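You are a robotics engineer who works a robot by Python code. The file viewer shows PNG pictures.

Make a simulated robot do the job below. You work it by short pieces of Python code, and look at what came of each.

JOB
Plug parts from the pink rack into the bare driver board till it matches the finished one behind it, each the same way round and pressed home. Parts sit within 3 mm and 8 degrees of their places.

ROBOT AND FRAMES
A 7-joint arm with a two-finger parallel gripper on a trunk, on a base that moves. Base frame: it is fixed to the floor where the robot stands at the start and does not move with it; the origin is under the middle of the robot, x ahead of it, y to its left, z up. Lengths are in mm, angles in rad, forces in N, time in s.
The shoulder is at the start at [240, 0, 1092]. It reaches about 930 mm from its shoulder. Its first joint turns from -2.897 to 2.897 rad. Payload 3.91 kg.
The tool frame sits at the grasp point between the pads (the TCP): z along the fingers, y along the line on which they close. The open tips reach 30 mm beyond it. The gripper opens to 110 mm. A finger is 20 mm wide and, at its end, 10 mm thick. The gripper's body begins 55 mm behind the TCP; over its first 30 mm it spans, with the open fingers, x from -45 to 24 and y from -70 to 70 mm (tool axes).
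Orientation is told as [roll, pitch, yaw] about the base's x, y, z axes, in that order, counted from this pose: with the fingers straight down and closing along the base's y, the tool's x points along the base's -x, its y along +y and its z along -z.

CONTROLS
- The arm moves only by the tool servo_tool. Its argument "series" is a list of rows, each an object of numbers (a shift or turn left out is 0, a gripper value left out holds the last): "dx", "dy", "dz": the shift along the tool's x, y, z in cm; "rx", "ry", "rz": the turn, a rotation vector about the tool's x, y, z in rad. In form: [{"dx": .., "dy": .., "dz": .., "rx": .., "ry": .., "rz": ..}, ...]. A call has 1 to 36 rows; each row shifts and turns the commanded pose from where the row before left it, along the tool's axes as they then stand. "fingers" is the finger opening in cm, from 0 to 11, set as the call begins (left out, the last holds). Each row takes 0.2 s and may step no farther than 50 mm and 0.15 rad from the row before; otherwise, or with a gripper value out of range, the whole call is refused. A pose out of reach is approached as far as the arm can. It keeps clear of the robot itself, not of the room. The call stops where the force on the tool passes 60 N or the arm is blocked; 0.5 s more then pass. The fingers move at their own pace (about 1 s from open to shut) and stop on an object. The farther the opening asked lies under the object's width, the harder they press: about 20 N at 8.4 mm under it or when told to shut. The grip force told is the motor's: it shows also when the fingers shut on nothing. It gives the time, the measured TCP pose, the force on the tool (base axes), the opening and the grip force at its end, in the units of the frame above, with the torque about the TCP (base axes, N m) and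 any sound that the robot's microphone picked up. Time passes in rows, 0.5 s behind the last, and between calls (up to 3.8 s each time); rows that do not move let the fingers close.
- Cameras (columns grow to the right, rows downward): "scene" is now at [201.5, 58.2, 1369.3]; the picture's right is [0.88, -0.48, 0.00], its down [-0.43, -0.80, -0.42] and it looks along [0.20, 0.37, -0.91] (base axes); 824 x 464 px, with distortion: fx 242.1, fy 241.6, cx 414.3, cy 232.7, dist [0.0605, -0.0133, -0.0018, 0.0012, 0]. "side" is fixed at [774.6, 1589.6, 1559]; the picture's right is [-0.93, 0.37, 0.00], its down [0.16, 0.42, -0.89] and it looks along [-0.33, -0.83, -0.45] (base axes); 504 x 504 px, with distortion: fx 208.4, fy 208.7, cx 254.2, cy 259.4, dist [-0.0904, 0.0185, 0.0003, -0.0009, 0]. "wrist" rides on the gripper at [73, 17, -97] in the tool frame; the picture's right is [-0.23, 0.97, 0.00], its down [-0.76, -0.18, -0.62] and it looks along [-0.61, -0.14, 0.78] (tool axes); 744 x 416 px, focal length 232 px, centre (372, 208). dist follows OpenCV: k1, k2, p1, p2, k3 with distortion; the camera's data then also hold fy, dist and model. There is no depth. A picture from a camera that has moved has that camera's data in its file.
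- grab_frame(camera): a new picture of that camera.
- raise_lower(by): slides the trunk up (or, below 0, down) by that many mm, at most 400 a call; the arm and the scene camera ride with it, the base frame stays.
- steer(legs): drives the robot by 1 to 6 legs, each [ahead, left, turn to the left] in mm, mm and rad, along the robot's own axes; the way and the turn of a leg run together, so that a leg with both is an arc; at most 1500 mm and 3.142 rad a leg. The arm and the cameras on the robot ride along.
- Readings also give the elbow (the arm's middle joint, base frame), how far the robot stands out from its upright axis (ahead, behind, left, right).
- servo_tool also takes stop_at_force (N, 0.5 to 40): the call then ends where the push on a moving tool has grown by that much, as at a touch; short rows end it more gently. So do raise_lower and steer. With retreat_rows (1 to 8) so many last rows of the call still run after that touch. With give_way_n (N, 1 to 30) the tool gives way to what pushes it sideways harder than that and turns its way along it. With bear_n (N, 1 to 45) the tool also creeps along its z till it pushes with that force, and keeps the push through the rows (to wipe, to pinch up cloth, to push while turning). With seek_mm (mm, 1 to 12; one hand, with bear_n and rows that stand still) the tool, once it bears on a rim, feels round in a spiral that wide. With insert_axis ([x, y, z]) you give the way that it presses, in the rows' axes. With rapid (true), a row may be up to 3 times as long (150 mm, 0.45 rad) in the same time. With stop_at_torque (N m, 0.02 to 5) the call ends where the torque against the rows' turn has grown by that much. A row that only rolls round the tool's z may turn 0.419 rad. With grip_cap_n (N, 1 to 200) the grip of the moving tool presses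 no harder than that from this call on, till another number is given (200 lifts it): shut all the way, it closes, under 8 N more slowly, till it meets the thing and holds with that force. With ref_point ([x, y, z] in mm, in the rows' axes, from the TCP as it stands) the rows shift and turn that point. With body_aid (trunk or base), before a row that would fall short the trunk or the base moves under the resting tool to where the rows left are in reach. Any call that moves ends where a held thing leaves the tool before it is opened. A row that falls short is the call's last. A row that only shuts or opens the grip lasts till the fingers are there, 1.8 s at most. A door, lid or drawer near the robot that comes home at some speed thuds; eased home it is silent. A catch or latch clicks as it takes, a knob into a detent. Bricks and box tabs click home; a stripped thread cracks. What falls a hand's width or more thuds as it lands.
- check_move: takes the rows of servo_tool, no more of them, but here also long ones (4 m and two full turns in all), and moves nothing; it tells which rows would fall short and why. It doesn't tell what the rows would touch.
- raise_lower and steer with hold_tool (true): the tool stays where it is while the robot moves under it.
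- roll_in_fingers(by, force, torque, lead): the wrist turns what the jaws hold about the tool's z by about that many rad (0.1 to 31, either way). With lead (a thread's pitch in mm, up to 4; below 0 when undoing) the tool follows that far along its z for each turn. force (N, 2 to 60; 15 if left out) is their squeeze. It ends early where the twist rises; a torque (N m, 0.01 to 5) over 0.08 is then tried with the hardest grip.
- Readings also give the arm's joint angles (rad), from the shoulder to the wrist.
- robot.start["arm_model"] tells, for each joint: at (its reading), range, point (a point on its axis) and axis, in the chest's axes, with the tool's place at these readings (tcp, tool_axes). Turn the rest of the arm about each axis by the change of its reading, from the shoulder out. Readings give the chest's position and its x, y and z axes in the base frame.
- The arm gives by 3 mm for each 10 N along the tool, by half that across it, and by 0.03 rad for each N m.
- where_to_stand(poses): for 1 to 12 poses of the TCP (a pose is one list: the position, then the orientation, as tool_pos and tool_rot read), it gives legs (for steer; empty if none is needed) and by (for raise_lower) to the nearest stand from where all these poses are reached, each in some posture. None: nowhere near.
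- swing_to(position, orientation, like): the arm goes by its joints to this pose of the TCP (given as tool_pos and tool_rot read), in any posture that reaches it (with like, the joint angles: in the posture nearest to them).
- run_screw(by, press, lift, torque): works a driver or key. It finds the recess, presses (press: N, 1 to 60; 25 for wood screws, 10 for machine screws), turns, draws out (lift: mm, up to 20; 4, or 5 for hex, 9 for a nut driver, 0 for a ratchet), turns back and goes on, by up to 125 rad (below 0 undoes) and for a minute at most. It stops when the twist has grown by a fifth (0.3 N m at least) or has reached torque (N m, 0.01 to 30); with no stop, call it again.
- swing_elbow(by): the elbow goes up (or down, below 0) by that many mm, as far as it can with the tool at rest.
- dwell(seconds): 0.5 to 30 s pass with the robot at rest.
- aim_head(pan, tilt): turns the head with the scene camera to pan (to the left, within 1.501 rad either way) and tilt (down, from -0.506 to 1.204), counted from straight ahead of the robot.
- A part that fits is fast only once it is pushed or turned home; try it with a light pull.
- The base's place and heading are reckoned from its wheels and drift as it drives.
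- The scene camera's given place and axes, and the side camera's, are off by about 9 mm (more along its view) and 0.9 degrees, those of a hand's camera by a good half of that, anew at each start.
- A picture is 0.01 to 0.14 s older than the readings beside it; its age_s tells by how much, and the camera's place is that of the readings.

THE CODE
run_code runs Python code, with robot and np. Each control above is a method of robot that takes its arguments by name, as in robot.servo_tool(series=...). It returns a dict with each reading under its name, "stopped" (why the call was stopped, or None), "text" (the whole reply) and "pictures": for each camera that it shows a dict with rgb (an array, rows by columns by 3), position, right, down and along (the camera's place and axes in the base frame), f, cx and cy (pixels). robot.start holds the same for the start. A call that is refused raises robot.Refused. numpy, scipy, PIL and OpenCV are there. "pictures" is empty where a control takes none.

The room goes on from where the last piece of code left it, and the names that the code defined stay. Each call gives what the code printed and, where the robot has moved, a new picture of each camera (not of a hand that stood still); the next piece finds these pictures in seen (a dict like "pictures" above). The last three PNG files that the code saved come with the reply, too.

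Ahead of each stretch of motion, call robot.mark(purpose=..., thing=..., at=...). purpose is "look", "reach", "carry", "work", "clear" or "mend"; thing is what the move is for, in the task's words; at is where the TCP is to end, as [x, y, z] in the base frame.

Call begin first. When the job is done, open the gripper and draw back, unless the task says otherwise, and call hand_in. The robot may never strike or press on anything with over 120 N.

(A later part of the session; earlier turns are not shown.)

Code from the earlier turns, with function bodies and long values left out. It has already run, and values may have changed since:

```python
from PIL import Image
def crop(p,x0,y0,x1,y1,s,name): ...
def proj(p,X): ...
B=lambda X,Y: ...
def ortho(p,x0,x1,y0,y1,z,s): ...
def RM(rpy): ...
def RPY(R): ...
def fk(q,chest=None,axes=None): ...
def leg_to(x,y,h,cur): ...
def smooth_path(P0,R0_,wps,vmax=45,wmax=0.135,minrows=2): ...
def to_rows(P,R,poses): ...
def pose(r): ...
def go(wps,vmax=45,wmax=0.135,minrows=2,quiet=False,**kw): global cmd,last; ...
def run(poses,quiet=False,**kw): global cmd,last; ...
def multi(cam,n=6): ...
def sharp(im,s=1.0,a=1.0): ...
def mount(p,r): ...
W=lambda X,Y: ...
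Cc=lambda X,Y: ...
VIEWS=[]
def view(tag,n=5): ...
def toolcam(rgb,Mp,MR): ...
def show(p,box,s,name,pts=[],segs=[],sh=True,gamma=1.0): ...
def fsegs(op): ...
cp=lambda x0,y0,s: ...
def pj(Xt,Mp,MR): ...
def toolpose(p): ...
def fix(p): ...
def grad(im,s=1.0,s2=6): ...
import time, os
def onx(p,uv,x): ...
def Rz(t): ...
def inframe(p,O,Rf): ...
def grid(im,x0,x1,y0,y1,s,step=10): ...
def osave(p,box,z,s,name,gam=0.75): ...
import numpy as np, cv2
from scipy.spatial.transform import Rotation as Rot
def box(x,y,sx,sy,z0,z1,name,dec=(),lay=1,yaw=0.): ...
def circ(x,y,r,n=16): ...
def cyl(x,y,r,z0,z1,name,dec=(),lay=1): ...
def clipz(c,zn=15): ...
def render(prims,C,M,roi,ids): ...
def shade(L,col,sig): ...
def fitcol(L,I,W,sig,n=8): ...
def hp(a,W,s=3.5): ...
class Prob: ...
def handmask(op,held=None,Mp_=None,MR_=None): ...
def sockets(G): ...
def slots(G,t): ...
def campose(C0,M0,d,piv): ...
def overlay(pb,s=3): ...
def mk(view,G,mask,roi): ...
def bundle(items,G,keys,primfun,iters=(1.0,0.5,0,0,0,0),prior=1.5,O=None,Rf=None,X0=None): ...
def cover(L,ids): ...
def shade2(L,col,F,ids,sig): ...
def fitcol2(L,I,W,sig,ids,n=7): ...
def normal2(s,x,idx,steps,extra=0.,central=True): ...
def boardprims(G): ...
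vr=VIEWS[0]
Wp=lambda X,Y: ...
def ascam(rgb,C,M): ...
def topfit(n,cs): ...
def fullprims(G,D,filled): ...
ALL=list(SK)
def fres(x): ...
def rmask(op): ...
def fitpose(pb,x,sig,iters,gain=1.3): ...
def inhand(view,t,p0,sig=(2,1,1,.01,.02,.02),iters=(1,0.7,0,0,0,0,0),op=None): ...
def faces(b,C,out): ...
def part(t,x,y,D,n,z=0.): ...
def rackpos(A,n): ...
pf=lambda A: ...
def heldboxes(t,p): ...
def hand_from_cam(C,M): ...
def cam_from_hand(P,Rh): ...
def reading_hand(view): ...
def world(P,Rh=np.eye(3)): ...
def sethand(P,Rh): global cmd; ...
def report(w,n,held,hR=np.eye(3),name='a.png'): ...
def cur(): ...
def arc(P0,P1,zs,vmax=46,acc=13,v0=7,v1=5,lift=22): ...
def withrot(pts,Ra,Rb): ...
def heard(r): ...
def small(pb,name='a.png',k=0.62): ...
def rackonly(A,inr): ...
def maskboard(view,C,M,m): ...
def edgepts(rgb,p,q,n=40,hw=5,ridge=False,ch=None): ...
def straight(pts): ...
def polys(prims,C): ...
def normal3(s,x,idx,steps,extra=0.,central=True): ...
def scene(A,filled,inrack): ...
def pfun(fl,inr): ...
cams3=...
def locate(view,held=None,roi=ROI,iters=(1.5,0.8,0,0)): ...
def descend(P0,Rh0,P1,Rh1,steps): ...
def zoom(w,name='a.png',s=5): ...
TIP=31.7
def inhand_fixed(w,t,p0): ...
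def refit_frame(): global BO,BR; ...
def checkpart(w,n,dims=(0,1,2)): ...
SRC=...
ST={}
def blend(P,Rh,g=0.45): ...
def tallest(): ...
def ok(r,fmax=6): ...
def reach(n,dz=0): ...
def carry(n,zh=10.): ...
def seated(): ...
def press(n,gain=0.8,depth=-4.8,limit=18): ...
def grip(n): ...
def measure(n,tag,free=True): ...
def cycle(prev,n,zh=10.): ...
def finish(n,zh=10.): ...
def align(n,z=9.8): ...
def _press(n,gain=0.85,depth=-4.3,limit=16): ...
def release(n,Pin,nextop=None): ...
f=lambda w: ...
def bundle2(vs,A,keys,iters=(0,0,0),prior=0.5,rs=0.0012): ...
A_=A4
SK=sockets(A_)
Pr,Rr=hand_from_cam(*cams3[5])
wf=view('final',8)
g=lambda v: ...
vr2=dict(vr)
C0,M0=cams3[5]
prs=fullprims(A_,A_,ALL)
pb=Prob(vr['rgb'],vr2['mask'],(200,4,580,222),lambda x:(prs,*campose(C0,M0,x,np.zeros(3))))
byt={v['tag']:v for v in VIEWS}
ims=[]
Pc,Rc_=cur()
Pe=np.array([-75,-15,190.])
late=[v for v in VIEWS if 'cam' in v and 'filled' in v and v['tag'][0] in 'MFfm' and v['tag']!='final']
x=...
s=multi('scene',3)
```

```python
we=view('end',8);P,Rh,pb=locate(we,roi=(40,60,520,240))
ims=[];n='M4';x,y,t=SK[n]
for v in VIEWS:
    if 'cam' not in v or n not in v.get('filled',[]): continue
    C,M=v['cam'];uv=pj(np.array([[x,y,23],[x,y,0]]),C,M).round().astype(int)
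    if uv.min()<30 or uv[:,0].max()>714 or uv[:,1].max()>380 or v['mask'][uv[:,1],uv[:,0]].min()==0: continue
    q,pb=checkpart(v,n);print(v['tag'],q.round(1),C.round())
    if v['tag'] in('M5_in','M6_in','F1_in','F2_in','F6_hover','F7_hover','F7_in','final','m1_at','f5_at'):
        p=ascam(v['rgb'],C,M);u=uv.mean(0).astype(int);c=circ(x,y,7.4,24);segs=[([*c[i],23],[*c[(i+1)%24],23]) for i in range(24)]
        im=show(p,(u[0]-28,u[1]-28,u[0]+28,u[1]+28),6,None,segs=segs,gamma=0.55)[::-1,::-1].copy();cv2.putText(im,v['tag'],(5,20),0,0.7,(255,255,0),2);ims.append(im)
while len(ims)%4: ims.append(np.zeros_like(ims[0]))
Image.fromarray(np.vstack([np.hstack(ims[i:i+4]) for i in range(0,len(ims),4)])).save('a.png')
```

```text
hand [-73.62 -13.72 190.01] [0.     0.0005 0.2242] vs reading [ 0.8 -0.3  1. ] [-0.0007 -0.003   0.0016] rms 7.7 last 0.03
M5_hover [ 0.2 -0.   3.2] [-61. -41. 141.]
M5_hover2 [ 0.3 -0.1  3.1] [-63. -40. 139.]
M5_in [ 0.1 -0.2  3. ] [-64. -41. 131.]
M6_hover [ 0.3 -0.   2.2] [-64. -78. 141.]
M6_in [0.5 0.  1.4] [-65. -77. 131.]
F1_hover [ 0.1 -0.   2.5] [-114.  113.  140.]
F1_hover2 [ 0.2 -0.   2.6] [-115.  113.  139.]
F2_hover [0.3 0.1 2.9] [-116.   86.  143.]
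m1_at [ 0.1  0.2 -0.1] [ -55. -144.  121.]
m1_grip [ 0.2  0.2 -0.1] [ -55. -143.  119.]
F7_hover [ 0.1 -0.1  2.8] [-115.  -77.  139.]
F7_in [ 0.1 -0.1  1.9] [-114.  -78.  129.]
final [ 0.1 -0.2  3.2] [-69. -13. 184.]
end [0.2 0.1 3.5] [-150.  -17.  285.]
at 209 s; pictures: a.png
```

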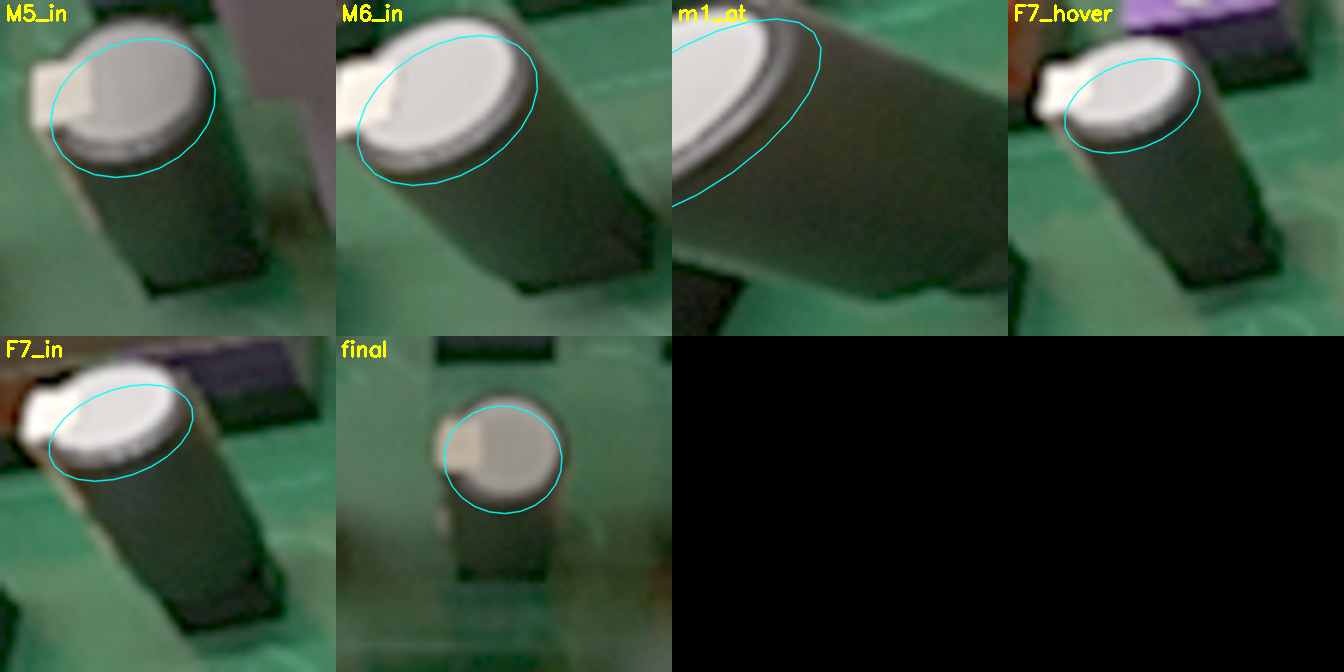

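```python
def zscan(v,n,rack=False):
    C,M=v['cam']
    if rack: x,y,z0,t=rackpos(A_,n);z0=A_['rz'];base=scene(A_,v['filled'],[k for k in v['inrack'] if k!=n])
    else: x,y,t=SK[n];z0=0;base=scene(A_,[f for f in v['filled'] if f!=n],v['inrack'])
    def fun(q):
        p=part(t,x+q[6],y+q[7],A_,'p'+n,z0+q[8])
        if rack: return base+[p],C,M
        prs=[dict(b) for b in base]
        for b in prs:
            if b['name']=='k'+n: b['kids']=[p]
        return prs,C,M
    T=t.upper();L=A_.get(T+'L',15)/2+3;W_=A_.get(T+'W',16)/2+3
    c=pj(np.array([[x+a,y+b,z0+z] for a in(-L,L) for b in(-W_,W_) for z in(-8,30)]),C,M);lo=np.maximum(c.min(0),0).astype(int);hi=np.minimum(c.max(0),[744,416]).astype(int)
    pb=Prob(v['rgb'],v['mask'],(lo[0],lo[1],hi[0],hi[1]),fun);zs=np.arange(-1.5,6.1,0.75);cost=[]
    for z in zs:
        Lb=pb.lab(np.r_[np.zeros(8),z]);col,F=fitcol2(Lb,pb.I,pb.W,pb.sig,pb.ids,4);r=hp(pb.I-shade2(Lb,col,F,pb.ids,pb.sig),pb.W,4);cost.append((np.log1p((r**2).sum(2)/300)*pb.W).sum())
    i=int(np.clip(np.argmin(cost),1,len(zs)-2));a,b,c=cost[i-1:i+2];return round(float(zs[i]+np.clip(0.5*(a-c)/(a-2*b+c+1e-9),-1,1)*0.75),1)
def goodviews(n,rack=False,k=5):
    out=[]
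    for v in VIEWS:
        if 'cam' not in v or 'filled' not in v or n not in v['inrack' if rack else 'filled']: continue
        x,y=rackpos(A_,n)[:2] if rack else SK[n][:2];C,M=v['cam'];z0=-10 if rack else 0
        uv=pj(np.array([[x+a,y+b,z0+z] for a in(-10,10) for b in(-7,7) for z in(0,20)]),C,M).round().astype(int)
        if uv.min()<6 or uv[:,0].max()>738 or uv[:,1].max()>410 or v['mask'][uv[:,1],uv[:,0]].min()==0: continue
        if 50<np.hypot(C[1]-y,C[0]-x)<190 and abs(C[1]-y)>35: out.append(v)
    return out[-k:] if len(out)<=k else [out[int(i)] for i in np.linspace(0,len(out)-1,k)]
t0=time.time()
for n in ALL:
    vs=goodviews(n);print(n,[(v['tag'],zscan(v,n)) for v in vs],'| end',zscan(we,n),'final',zscan(wf,n),'ref',zscan(vr2,n),'| rack',[zscan(v,SRC[n],True) for v in goodviews(SRC[n],True,3)] if n in SRC else '')
print(time.time()-t0)
```

```text
B1 [('B3_hover', 0.0), ('B4_hover', 0.2), ('M3_hover', -0.1), ('M4_hover', -0.1), ('M5_in', -0.2)] | end -0.2 final -0.5 ref -0.0 | rack []
M1 [('M3_hover', 0.1), ('M3_in', -0.0), ('M5_hover', -0.0), ('M5_in', -0.1), ('F6_in', -0.2)] | end 0.0 final -0.8 ref -0.2 | rack [0.1, 0.3, 0.1]
B2 [('B4_hover', 0.2), ('B5_in', -0.0), ('M4_hover', -0.0), ('M5_hover2', -0.1), ('final', -0.2)] | end 0.3 final -0.2 ref 0.1 | rack []
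M2 [('M4_hover', -0.1), ('M5_hover', 0.0), ('M6_hover', -0.1), ('F6_hover', 0.0), ('end', -0.0)] | end -0.0 final -0.8 ref -0.1 | rack [0.6, 0.6, 0.5]
B3 [('B5_hover', 0.4), ('B6_hover', 0.1), ('M5_hover', 0.0), ('M5_in', -0.1), ('M6_in', -0.1)] | end -0.1 final -0.1 ref -0.2 | rack []
M3 [('M5_hover', 0.6), ('M5_hover2', 0.5), ('M6_hover', 0.2), ('F6_hover', 0.5), ('end', 1.1)] | end 1.1 final 0.6 ref 0.5 | rack [0.4, 0.4]
B4 [('B6_hover', 0.2), ('B6_in', 0.2), ('M6_hover', -0.3), ('M6_in', -0.1), ('m1_grip', 0.1)] | end 0.1 final -0.2 ref -0.5 | rack []
M4 [('M6_hover', 3.2), ('M6_in', 3.3), ('F2_hover', 3.7), ('m1_at', 3.0), ('F7_hover', 3.5)] | end 3.8 final 3.5 ref -0.1 | rack [0.6, 0.6, 0.5]
B5 [('M2_hover', -0.4), ('m1_at', -0.5), ('m1_grip', -0.2), ('final', -0.5)] | end -0.6 final -0.5 ref -0.5 | rack [0.5, 0.5, 0.5]
M5 [('m1_at', -0.1), ('m1_grip', 0.3), ('final', -0.1), ('end', -0.1)] | end -0.1 final -0.1 ref 0.3 | rack [0.3, 0.4, 0.2]
B6 [('b2_at', -0.1), ('b2_grip', 0.1), ('M3_hover', -0.2), ('M3_hover2', -0.3), ('m1_at', -0.4)] | end -0.4 final -0.6 ref -0.8 | rack [0.4, 0.3, 0.4]
M6 [('F4_hover', 0.1), ('m1_at', -0.6), ('m1_grip', -0.2), ('final', -0.1), ('end', -0.1)] | end -0.1 final -0.1 ref -0.1 | rack [0.5, 0.6, 0.5]
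F1 [('F3_hover', 0.9), ('F3_in', 0.9), ('F4_in', 0.5), ('F6_hover', 0.4), ('final', 0.3)] | end 0.2 final 0.3 ref 0.2 | rack [0.8, 0.9, 0.7]
F2 [('F4_hover', 0.8), ('F4_in', 0.7), ('F6_in', 0.5), ('F7_hover', 0.5), ('end', 1.2)] | end 1.2 final -0.1 ref 0.5 | rack [0.7, 0.7, 0.8]
F3 [('F6_hover', 0.9), ('F6_in', 0.8), ('F7_hover', 0.8), ('F7_in', 0.7), ('end', 2.1)] | end 2.1 final 0.8 ref 1.1 | rack [0.7, 0.9, 0.6]
F4 [('F6_hover', 0.6), ('F6_in', 0.5), ('F7_hover', 0.6), ('F7_in', 0.5), ('end', 2.1)] | end 2.1 final -0.6 ref 1.0 | rack [0.8, 0.8, 0.8]
F5 [('B1_hover', -0.1), ('M2_in', -0.1), ('F1_hover', -0.4), ('F2_hover', 0.1), ('F7_in', -0.2)] | end -0.3 final -1.5 ref 0.1 | rack 
F6 [('end', 1.4)] | end 1.4 final 0.7 ref 0.6 | rack [0.8, 0.7, 0.6]
F7 [('final', 0.1), ('end', 1.1)] | end 1.1 final 0.1 ref -0.0 | rack [0.8, 0.6, 0.7]
30.424500226974487
at 209 s; pictures: none, as the robot has not moved
```

```python
P,Rh=we['hand'];blend(P,Rh);Pc,Rc_=cur();Ry=Rz(0.225)
x,y,t=SK['M4'];tgt=np.array([x,y,26.9+TIP+5.5])
robot.mark(purpose="mend", thing="capacitor that stands proud", at=list(world(tgt)[0]))
r=go([world(tgt+[-8,0,30],Ry),world(tgt,Ry)],vmax=28,quiet=True,fingers=0);ok(r)
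w=view('M4_mend');P,Rh,pb=locate(w);blend(P,Rh);tip=P+Rh@[0,0,-TIP];print('tip vs capacitor',(tip-[x,y,26.3]).round(2));zoom(w,s=4)
```

```text
rows 7 pos [862.8, -184.4, 841.8] rot [-0.001, 0.005, 0.345] err [-0.4 -1.3 -1.4] [-0.0026  0.0044 -0.0033] F [-0.2, 0.0, 0.1] T [0.01, 0.01, -0.02] open 0.2 15.2 stop None
 hand [ 11.75 -19.56  63.4 ] [-0.0028  0.006   0.2229] vs reading [-0.  -0.5  0.2] [-0.0011 -0.0003  0.0008] rms 9.3 last 0.03
tip vs capacitor [-0.53 -1.67  5.4 ]
at 211 s; pictures: scene, wrist, side, a.png
```

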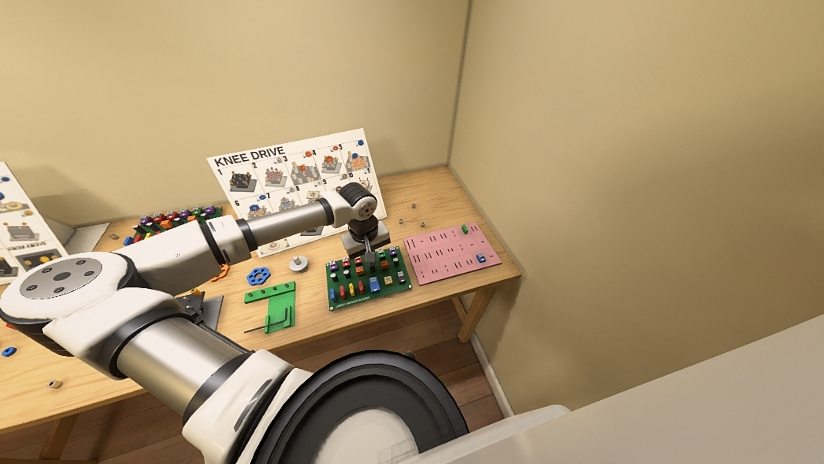

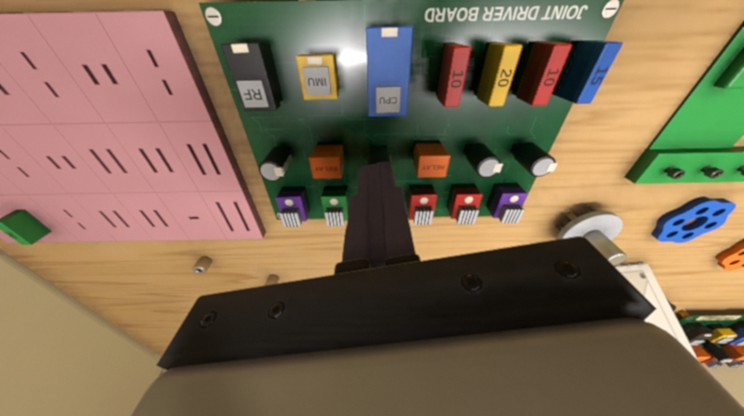

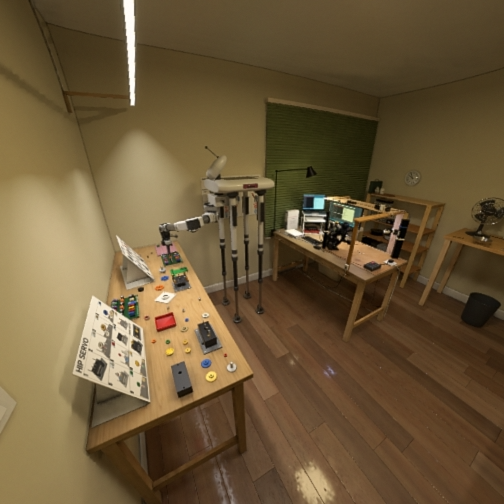

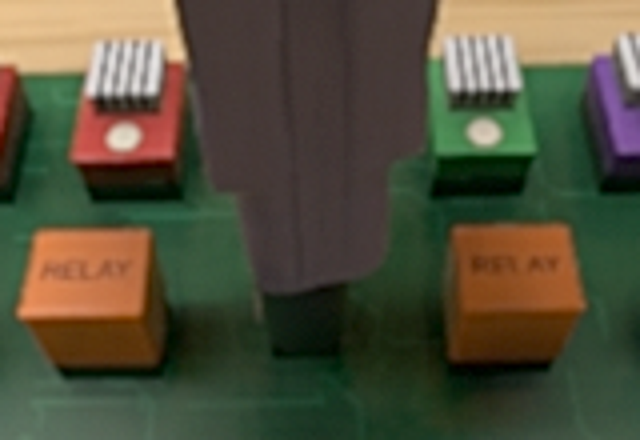

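```python
Pc,Rc_=cur();cor=np.array([0.4,1.3,0])
robot.mark(purpose="mend", thing="press the capacitor home", at=list(world([x,y,23+TIP])[0]))
r=run([world(Pc+cor-[0,0,z],Rc_) for z in(1.5,4,6.5,9,11.5,13.8)],quiet=True,stop_at_force=17);print(heard(r))
w=view('M4_mend2');P,Rh,pb=locate(w);tip=P+Rh@[0,0,-TIP];print('tip',(tip-[x,y,0]).round(2))
```

```text
rows 6 pos [862.2, -182.1, 833.7] rot [0.0, 0.002, 0.345] err [-1.2  0.4  4.6] [ 0.0005  0.0003 -0.0026] F [-0.2, -0.1, 10.8] T [0.05, 0.01, 0.02] open 0.2 15.8 stop None
[]
 hand [ 11.79 -17.67  54.54] [-0.0015  0.0031  0.2233] vs reading [ 0.7 -0.7 -0.2] [-0.0016 -0.0006  0.0014] rms 10.1 last 0.04
tip [-0.4   0.27 22.84]
at 213 s; pictures: scene, wrist, side
```

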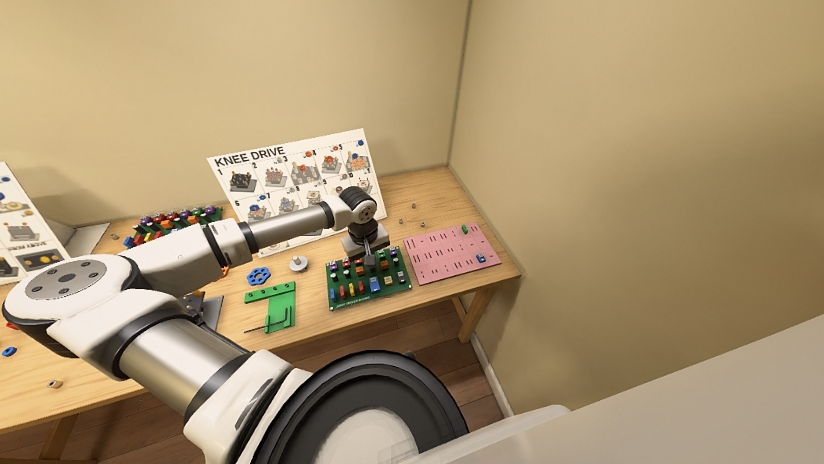

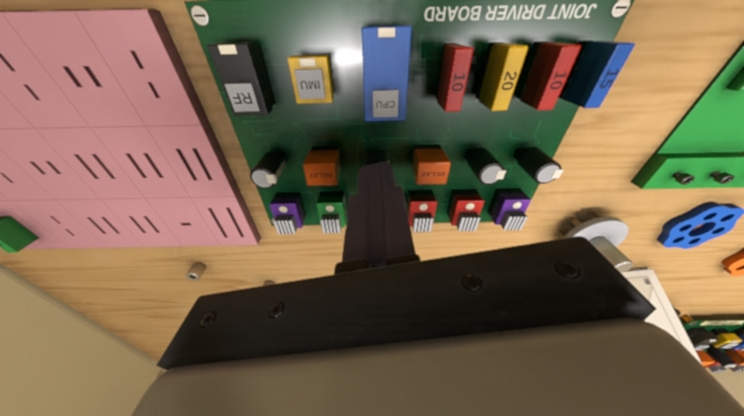

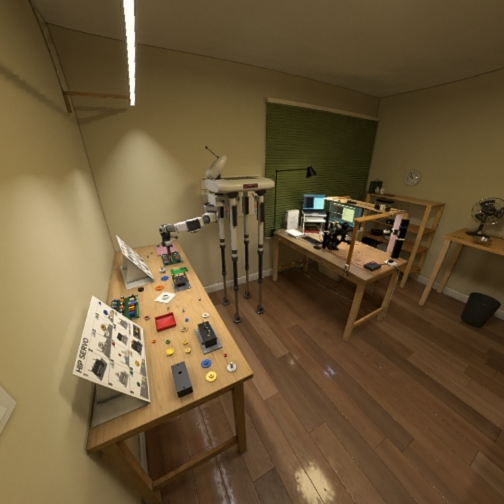

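```python
Pc,Rc_=cur()
r=run([world(Pc-[0,0,z],Rc_) for z in(1.4,2.8)],quiet=True);print(heard(r))
w=view('M4_mend3');P,Rh,pb=locate(w);tip=P+Rh@[0,0,-TIP];print('tip',(tip-[x,y,0]).round(2))
```

```text
rows 2 pos [862.1, -182.1, 833.6] rot [-0.002, 0.002, 0.345] err [-1.3  0.4  7.3] [-0.0013 -0.0003 -0.0026] F [-1.1, 0.7, 17.8] T [0.03, 0.03, 0.01] open 0.2 16.1 stop None
[]
 hand [ 11.68 -17.7   54.27] [-0.002   0.0011  0.2233] vs reading [ 0.7 -0.7 -0.4] [-0.0009 -0.0017  0.0015] rms 10.1 last 0.03
tip [-0.45  0.23 22.57]
at 213 s; pictures: scene, wrist, side
```

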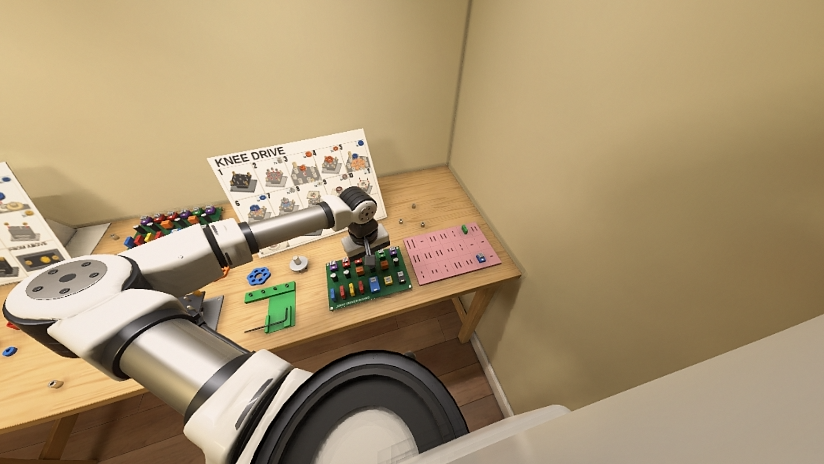

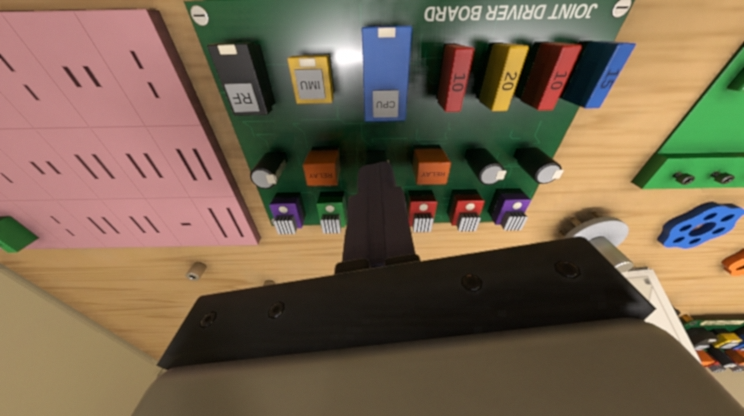

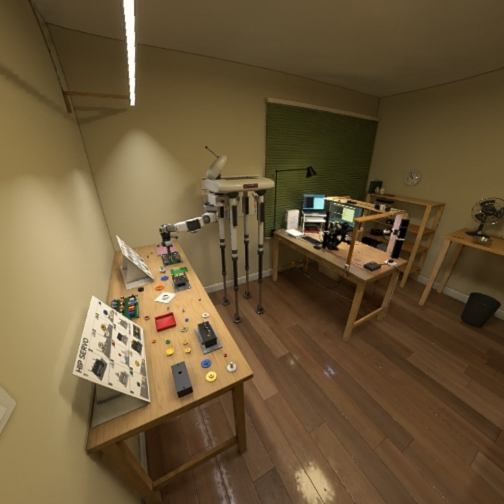

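```python
Pc,Rc_=cur()
robot.mark(purpose="clear", thing="capacitor", at=list(world([-30,20,95])[0]))
r=go([world(Pc+[0,0,24],Rc_),world([-30,20,95],Rc_)],vmax=22,quiet=True);ok(r)
w=view('chk',8);P,Rh,pb=locate(w);blend(P,Rh)
print({n:zscan(w,n) for n in ('M1','M2','M4','M6','M3','M5','F5','F6','F7','F1','F2','F3','F4')})
im=(255*(sharp(w['rgb'])/255.)**0.8).astype(np.uint8)[::-1,::-1];crop(im,744-560,416-250,744-170,416-30,3.6,'a.png')
```

```text
rows 5 pos [816.2, -151.7, 873.8] rot [-0.002, 0.004, 0.345] err [-0.6 -1.1 -0.3] [-0.002   0.0015 -0.0026] F [0.3, 0.1, -0.1] T [0.0, 0.0, 0.01] open 0.2 15.6 stop None
 hand [-30.9   18.71  94.79] [-0.0026  0.0027  0.2236] vs reading [-0.5  0.1 -0.1] [-0.0011 -0.0008  0.0008] rms 7.1 last 0.02
{'M1': -0.1, 'M2': -0.0, 'M4': 0.0, 'M6': 0.1, 'M3': -0.8, 'M5': 0.3, 'F5': 0.2, 'F6': 0.9, 'F7': 0.7, 'F1': 0.6, 'F2': 0.8, 'F3': 2.1, 'F4': 2.1}
at 215 s; pictures: scene, wrist, side, a.png
```

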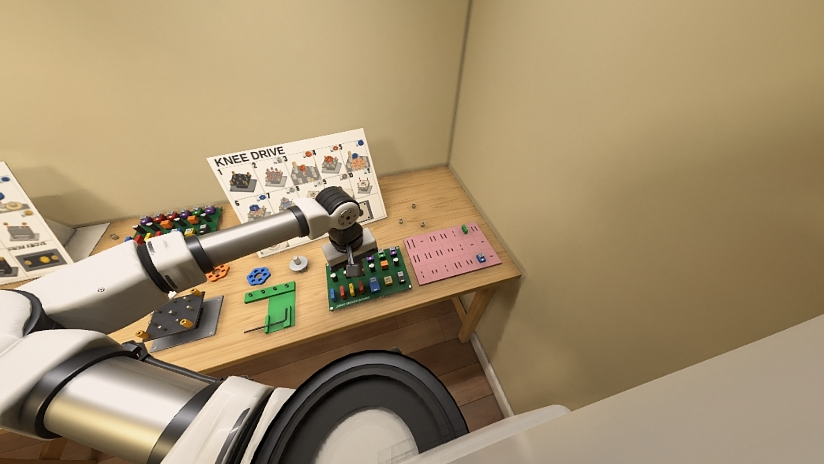

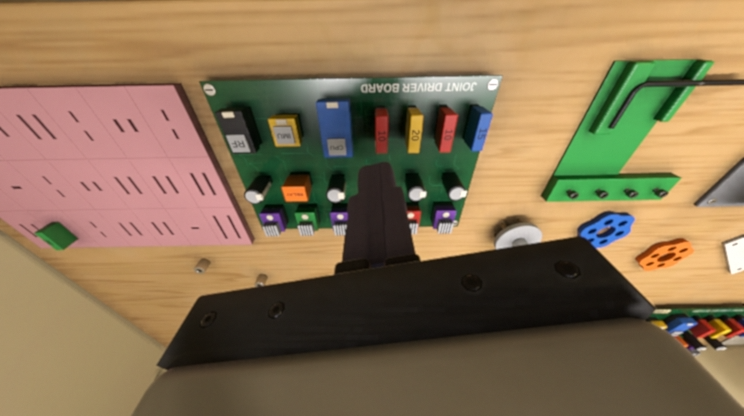

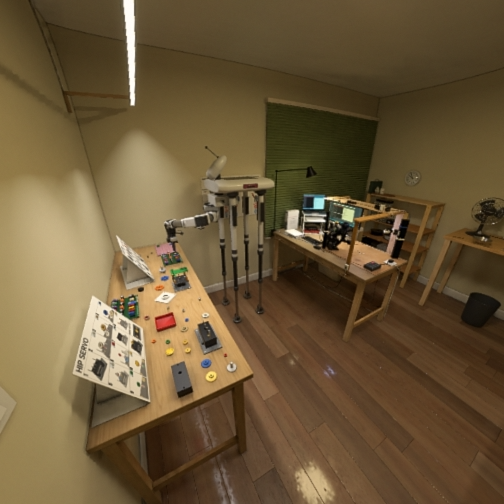

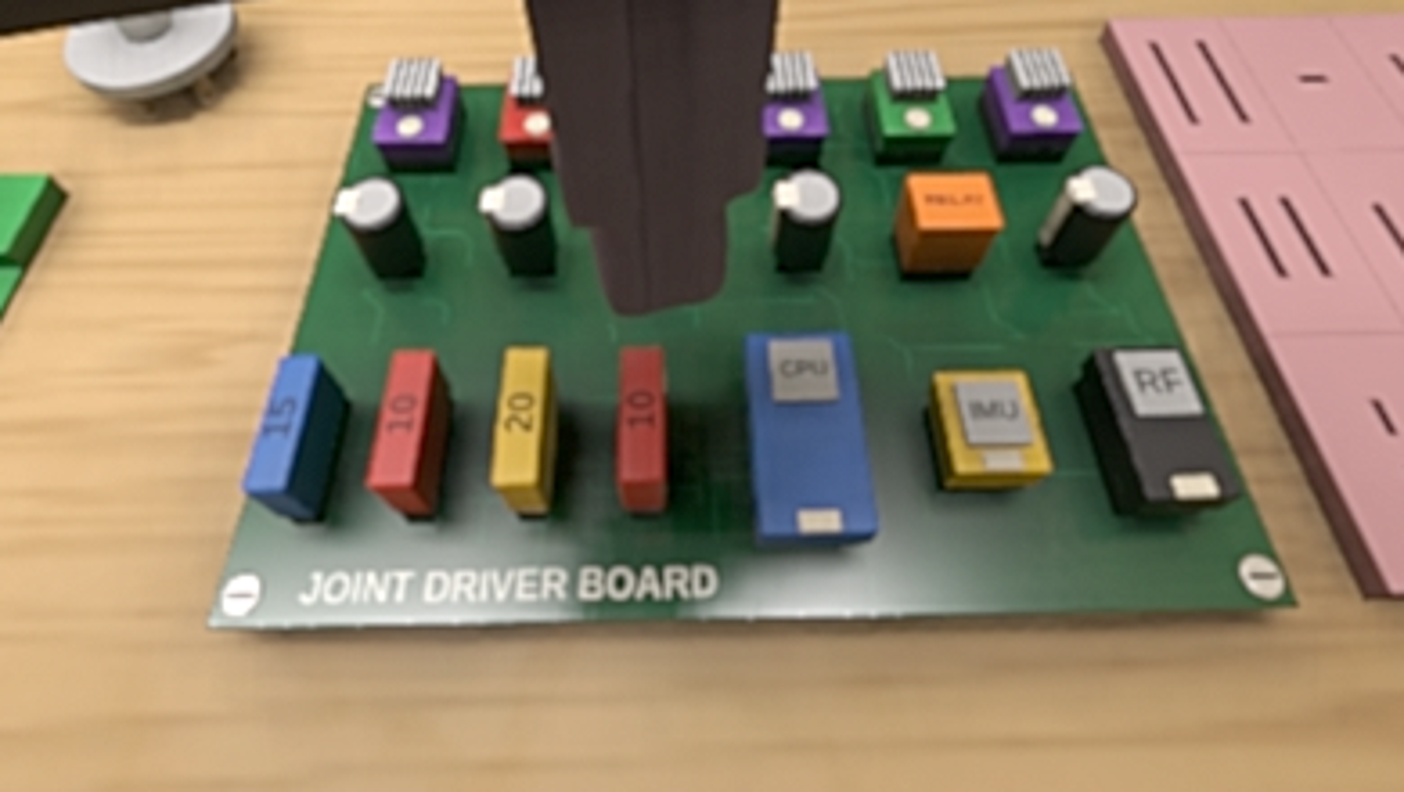

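```python
Pc,Rc_=cur();Pe=np.array([-80,25,185.])
robot.mark(purpose="clear", thing="driver board", at=list(world(Pe)[0]))
r=go([world(Pe,Rc_)],vmax=32,quiet=True,fingers=11)
byt={v['tag']:v for v in VIEWS}
for k in('M4_mend','M4_mend3','F7_in','m1_at'): print(k,{n:zscan(byt[k],n) for n in('F1','F2','F3','F4','F6','F7') if n in byt[k]['filled'] and (k!='m1_at' or n=='F6') and (k!='F7_in' or n!='F1')})
v=byt['F7_in'];p=ascam(v['rgb'],*v['cam']);segs=[]
for n in('F2','F3','F4'):
    x,y,t=SK[n];c=[[x+a*14,y+b*4.3,A_['FH']+0.75] for a,b in[(1,1),(-1,1),(-1,-1),(1,-1),(1,1)]];segs+=list(zip(c[:-1],c[1:]))
Image.fromarray(show(p,(470,60,744,200),5,None,segs=segs,gamma=0.7)[::-1,::-1]).save('a.png')
```

```text
rows 5 pos [766.4, -152.8, 964.8] rot [0.002, 0.001, 0.345] err [-0.1 -1.   0.7] [ 0.0033 -0.0001 -0.0024] F [-1.2, 1.0, 0.3] T [0.03, -0.01, 0.0] open 109.8 0.1 stop None
M4_mend {'F1': 0.7, 'F2': 0.8, 'F3': 1.3, 'F4': 0.8, 'F6': 0.5, 'F7': 0.1}
M4_mend3 {'F1': 0.6, 'F2': 0.7, 'F3': 0.9, 'F4': 0.7, 'F6': 0.5, 'F7': 0.3}
F7_in {'F2': 0.4, 'F3': 0.7, 'F4': 0.5, 'F6': 0.6}
m1_at {'F6': 0.2}
at 216 s; pictures: scene, wrist, side, a.png
```

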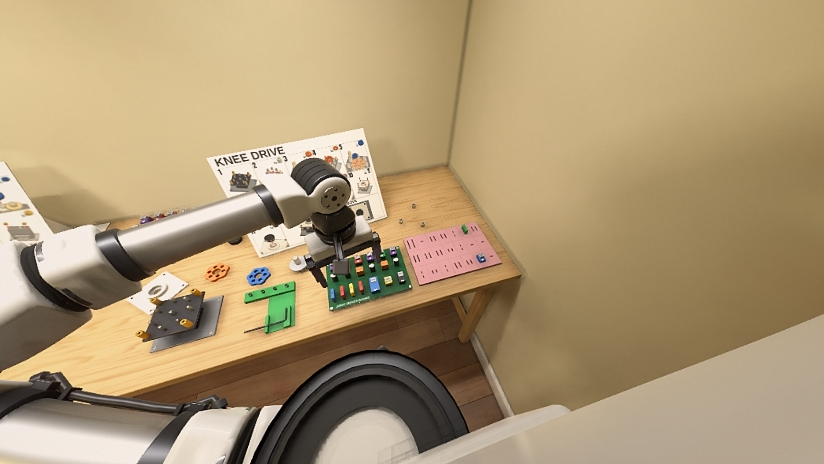

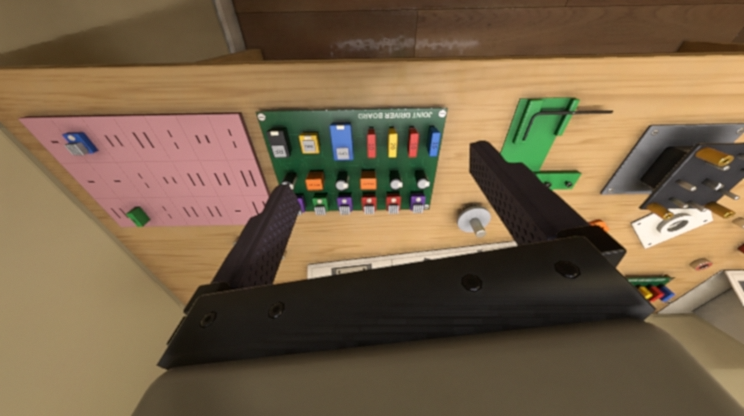

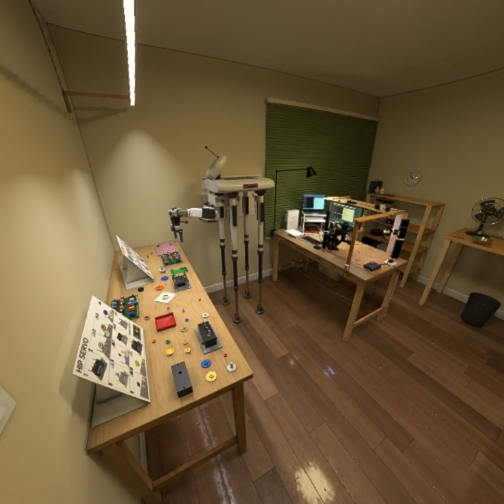

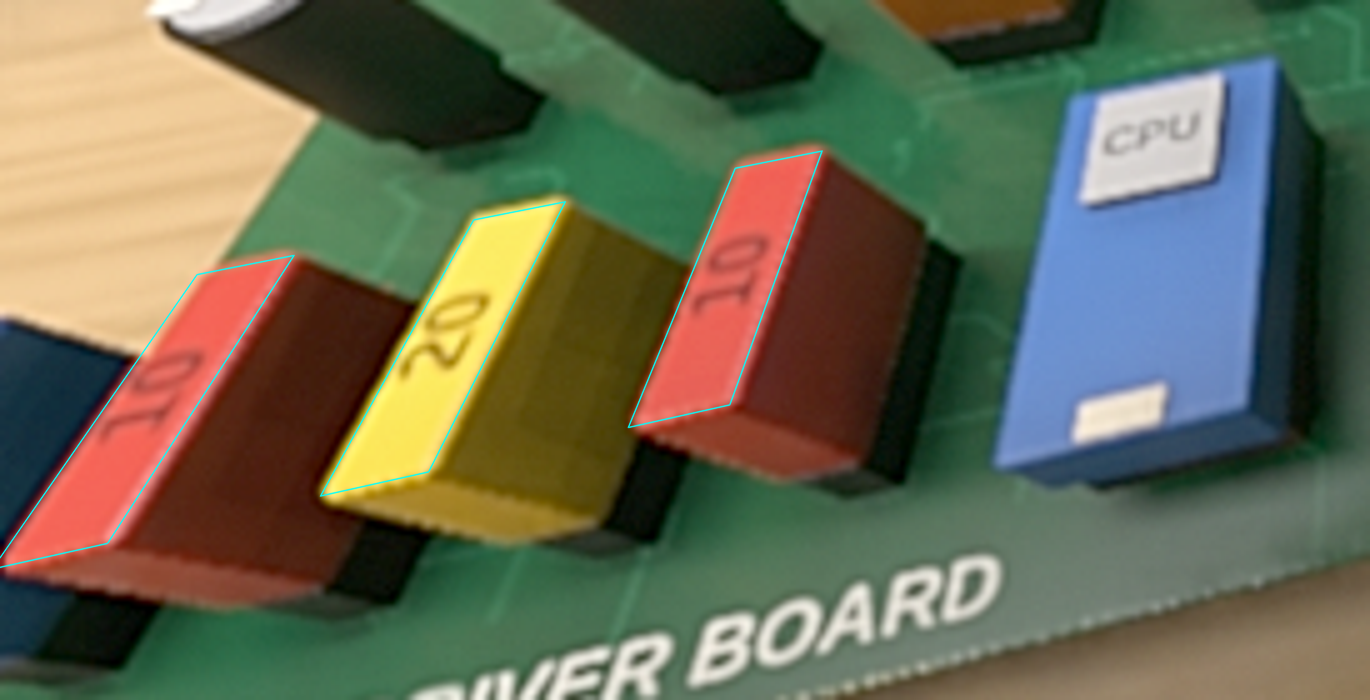

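Request:
hand_in()

```text
Handed in.
```

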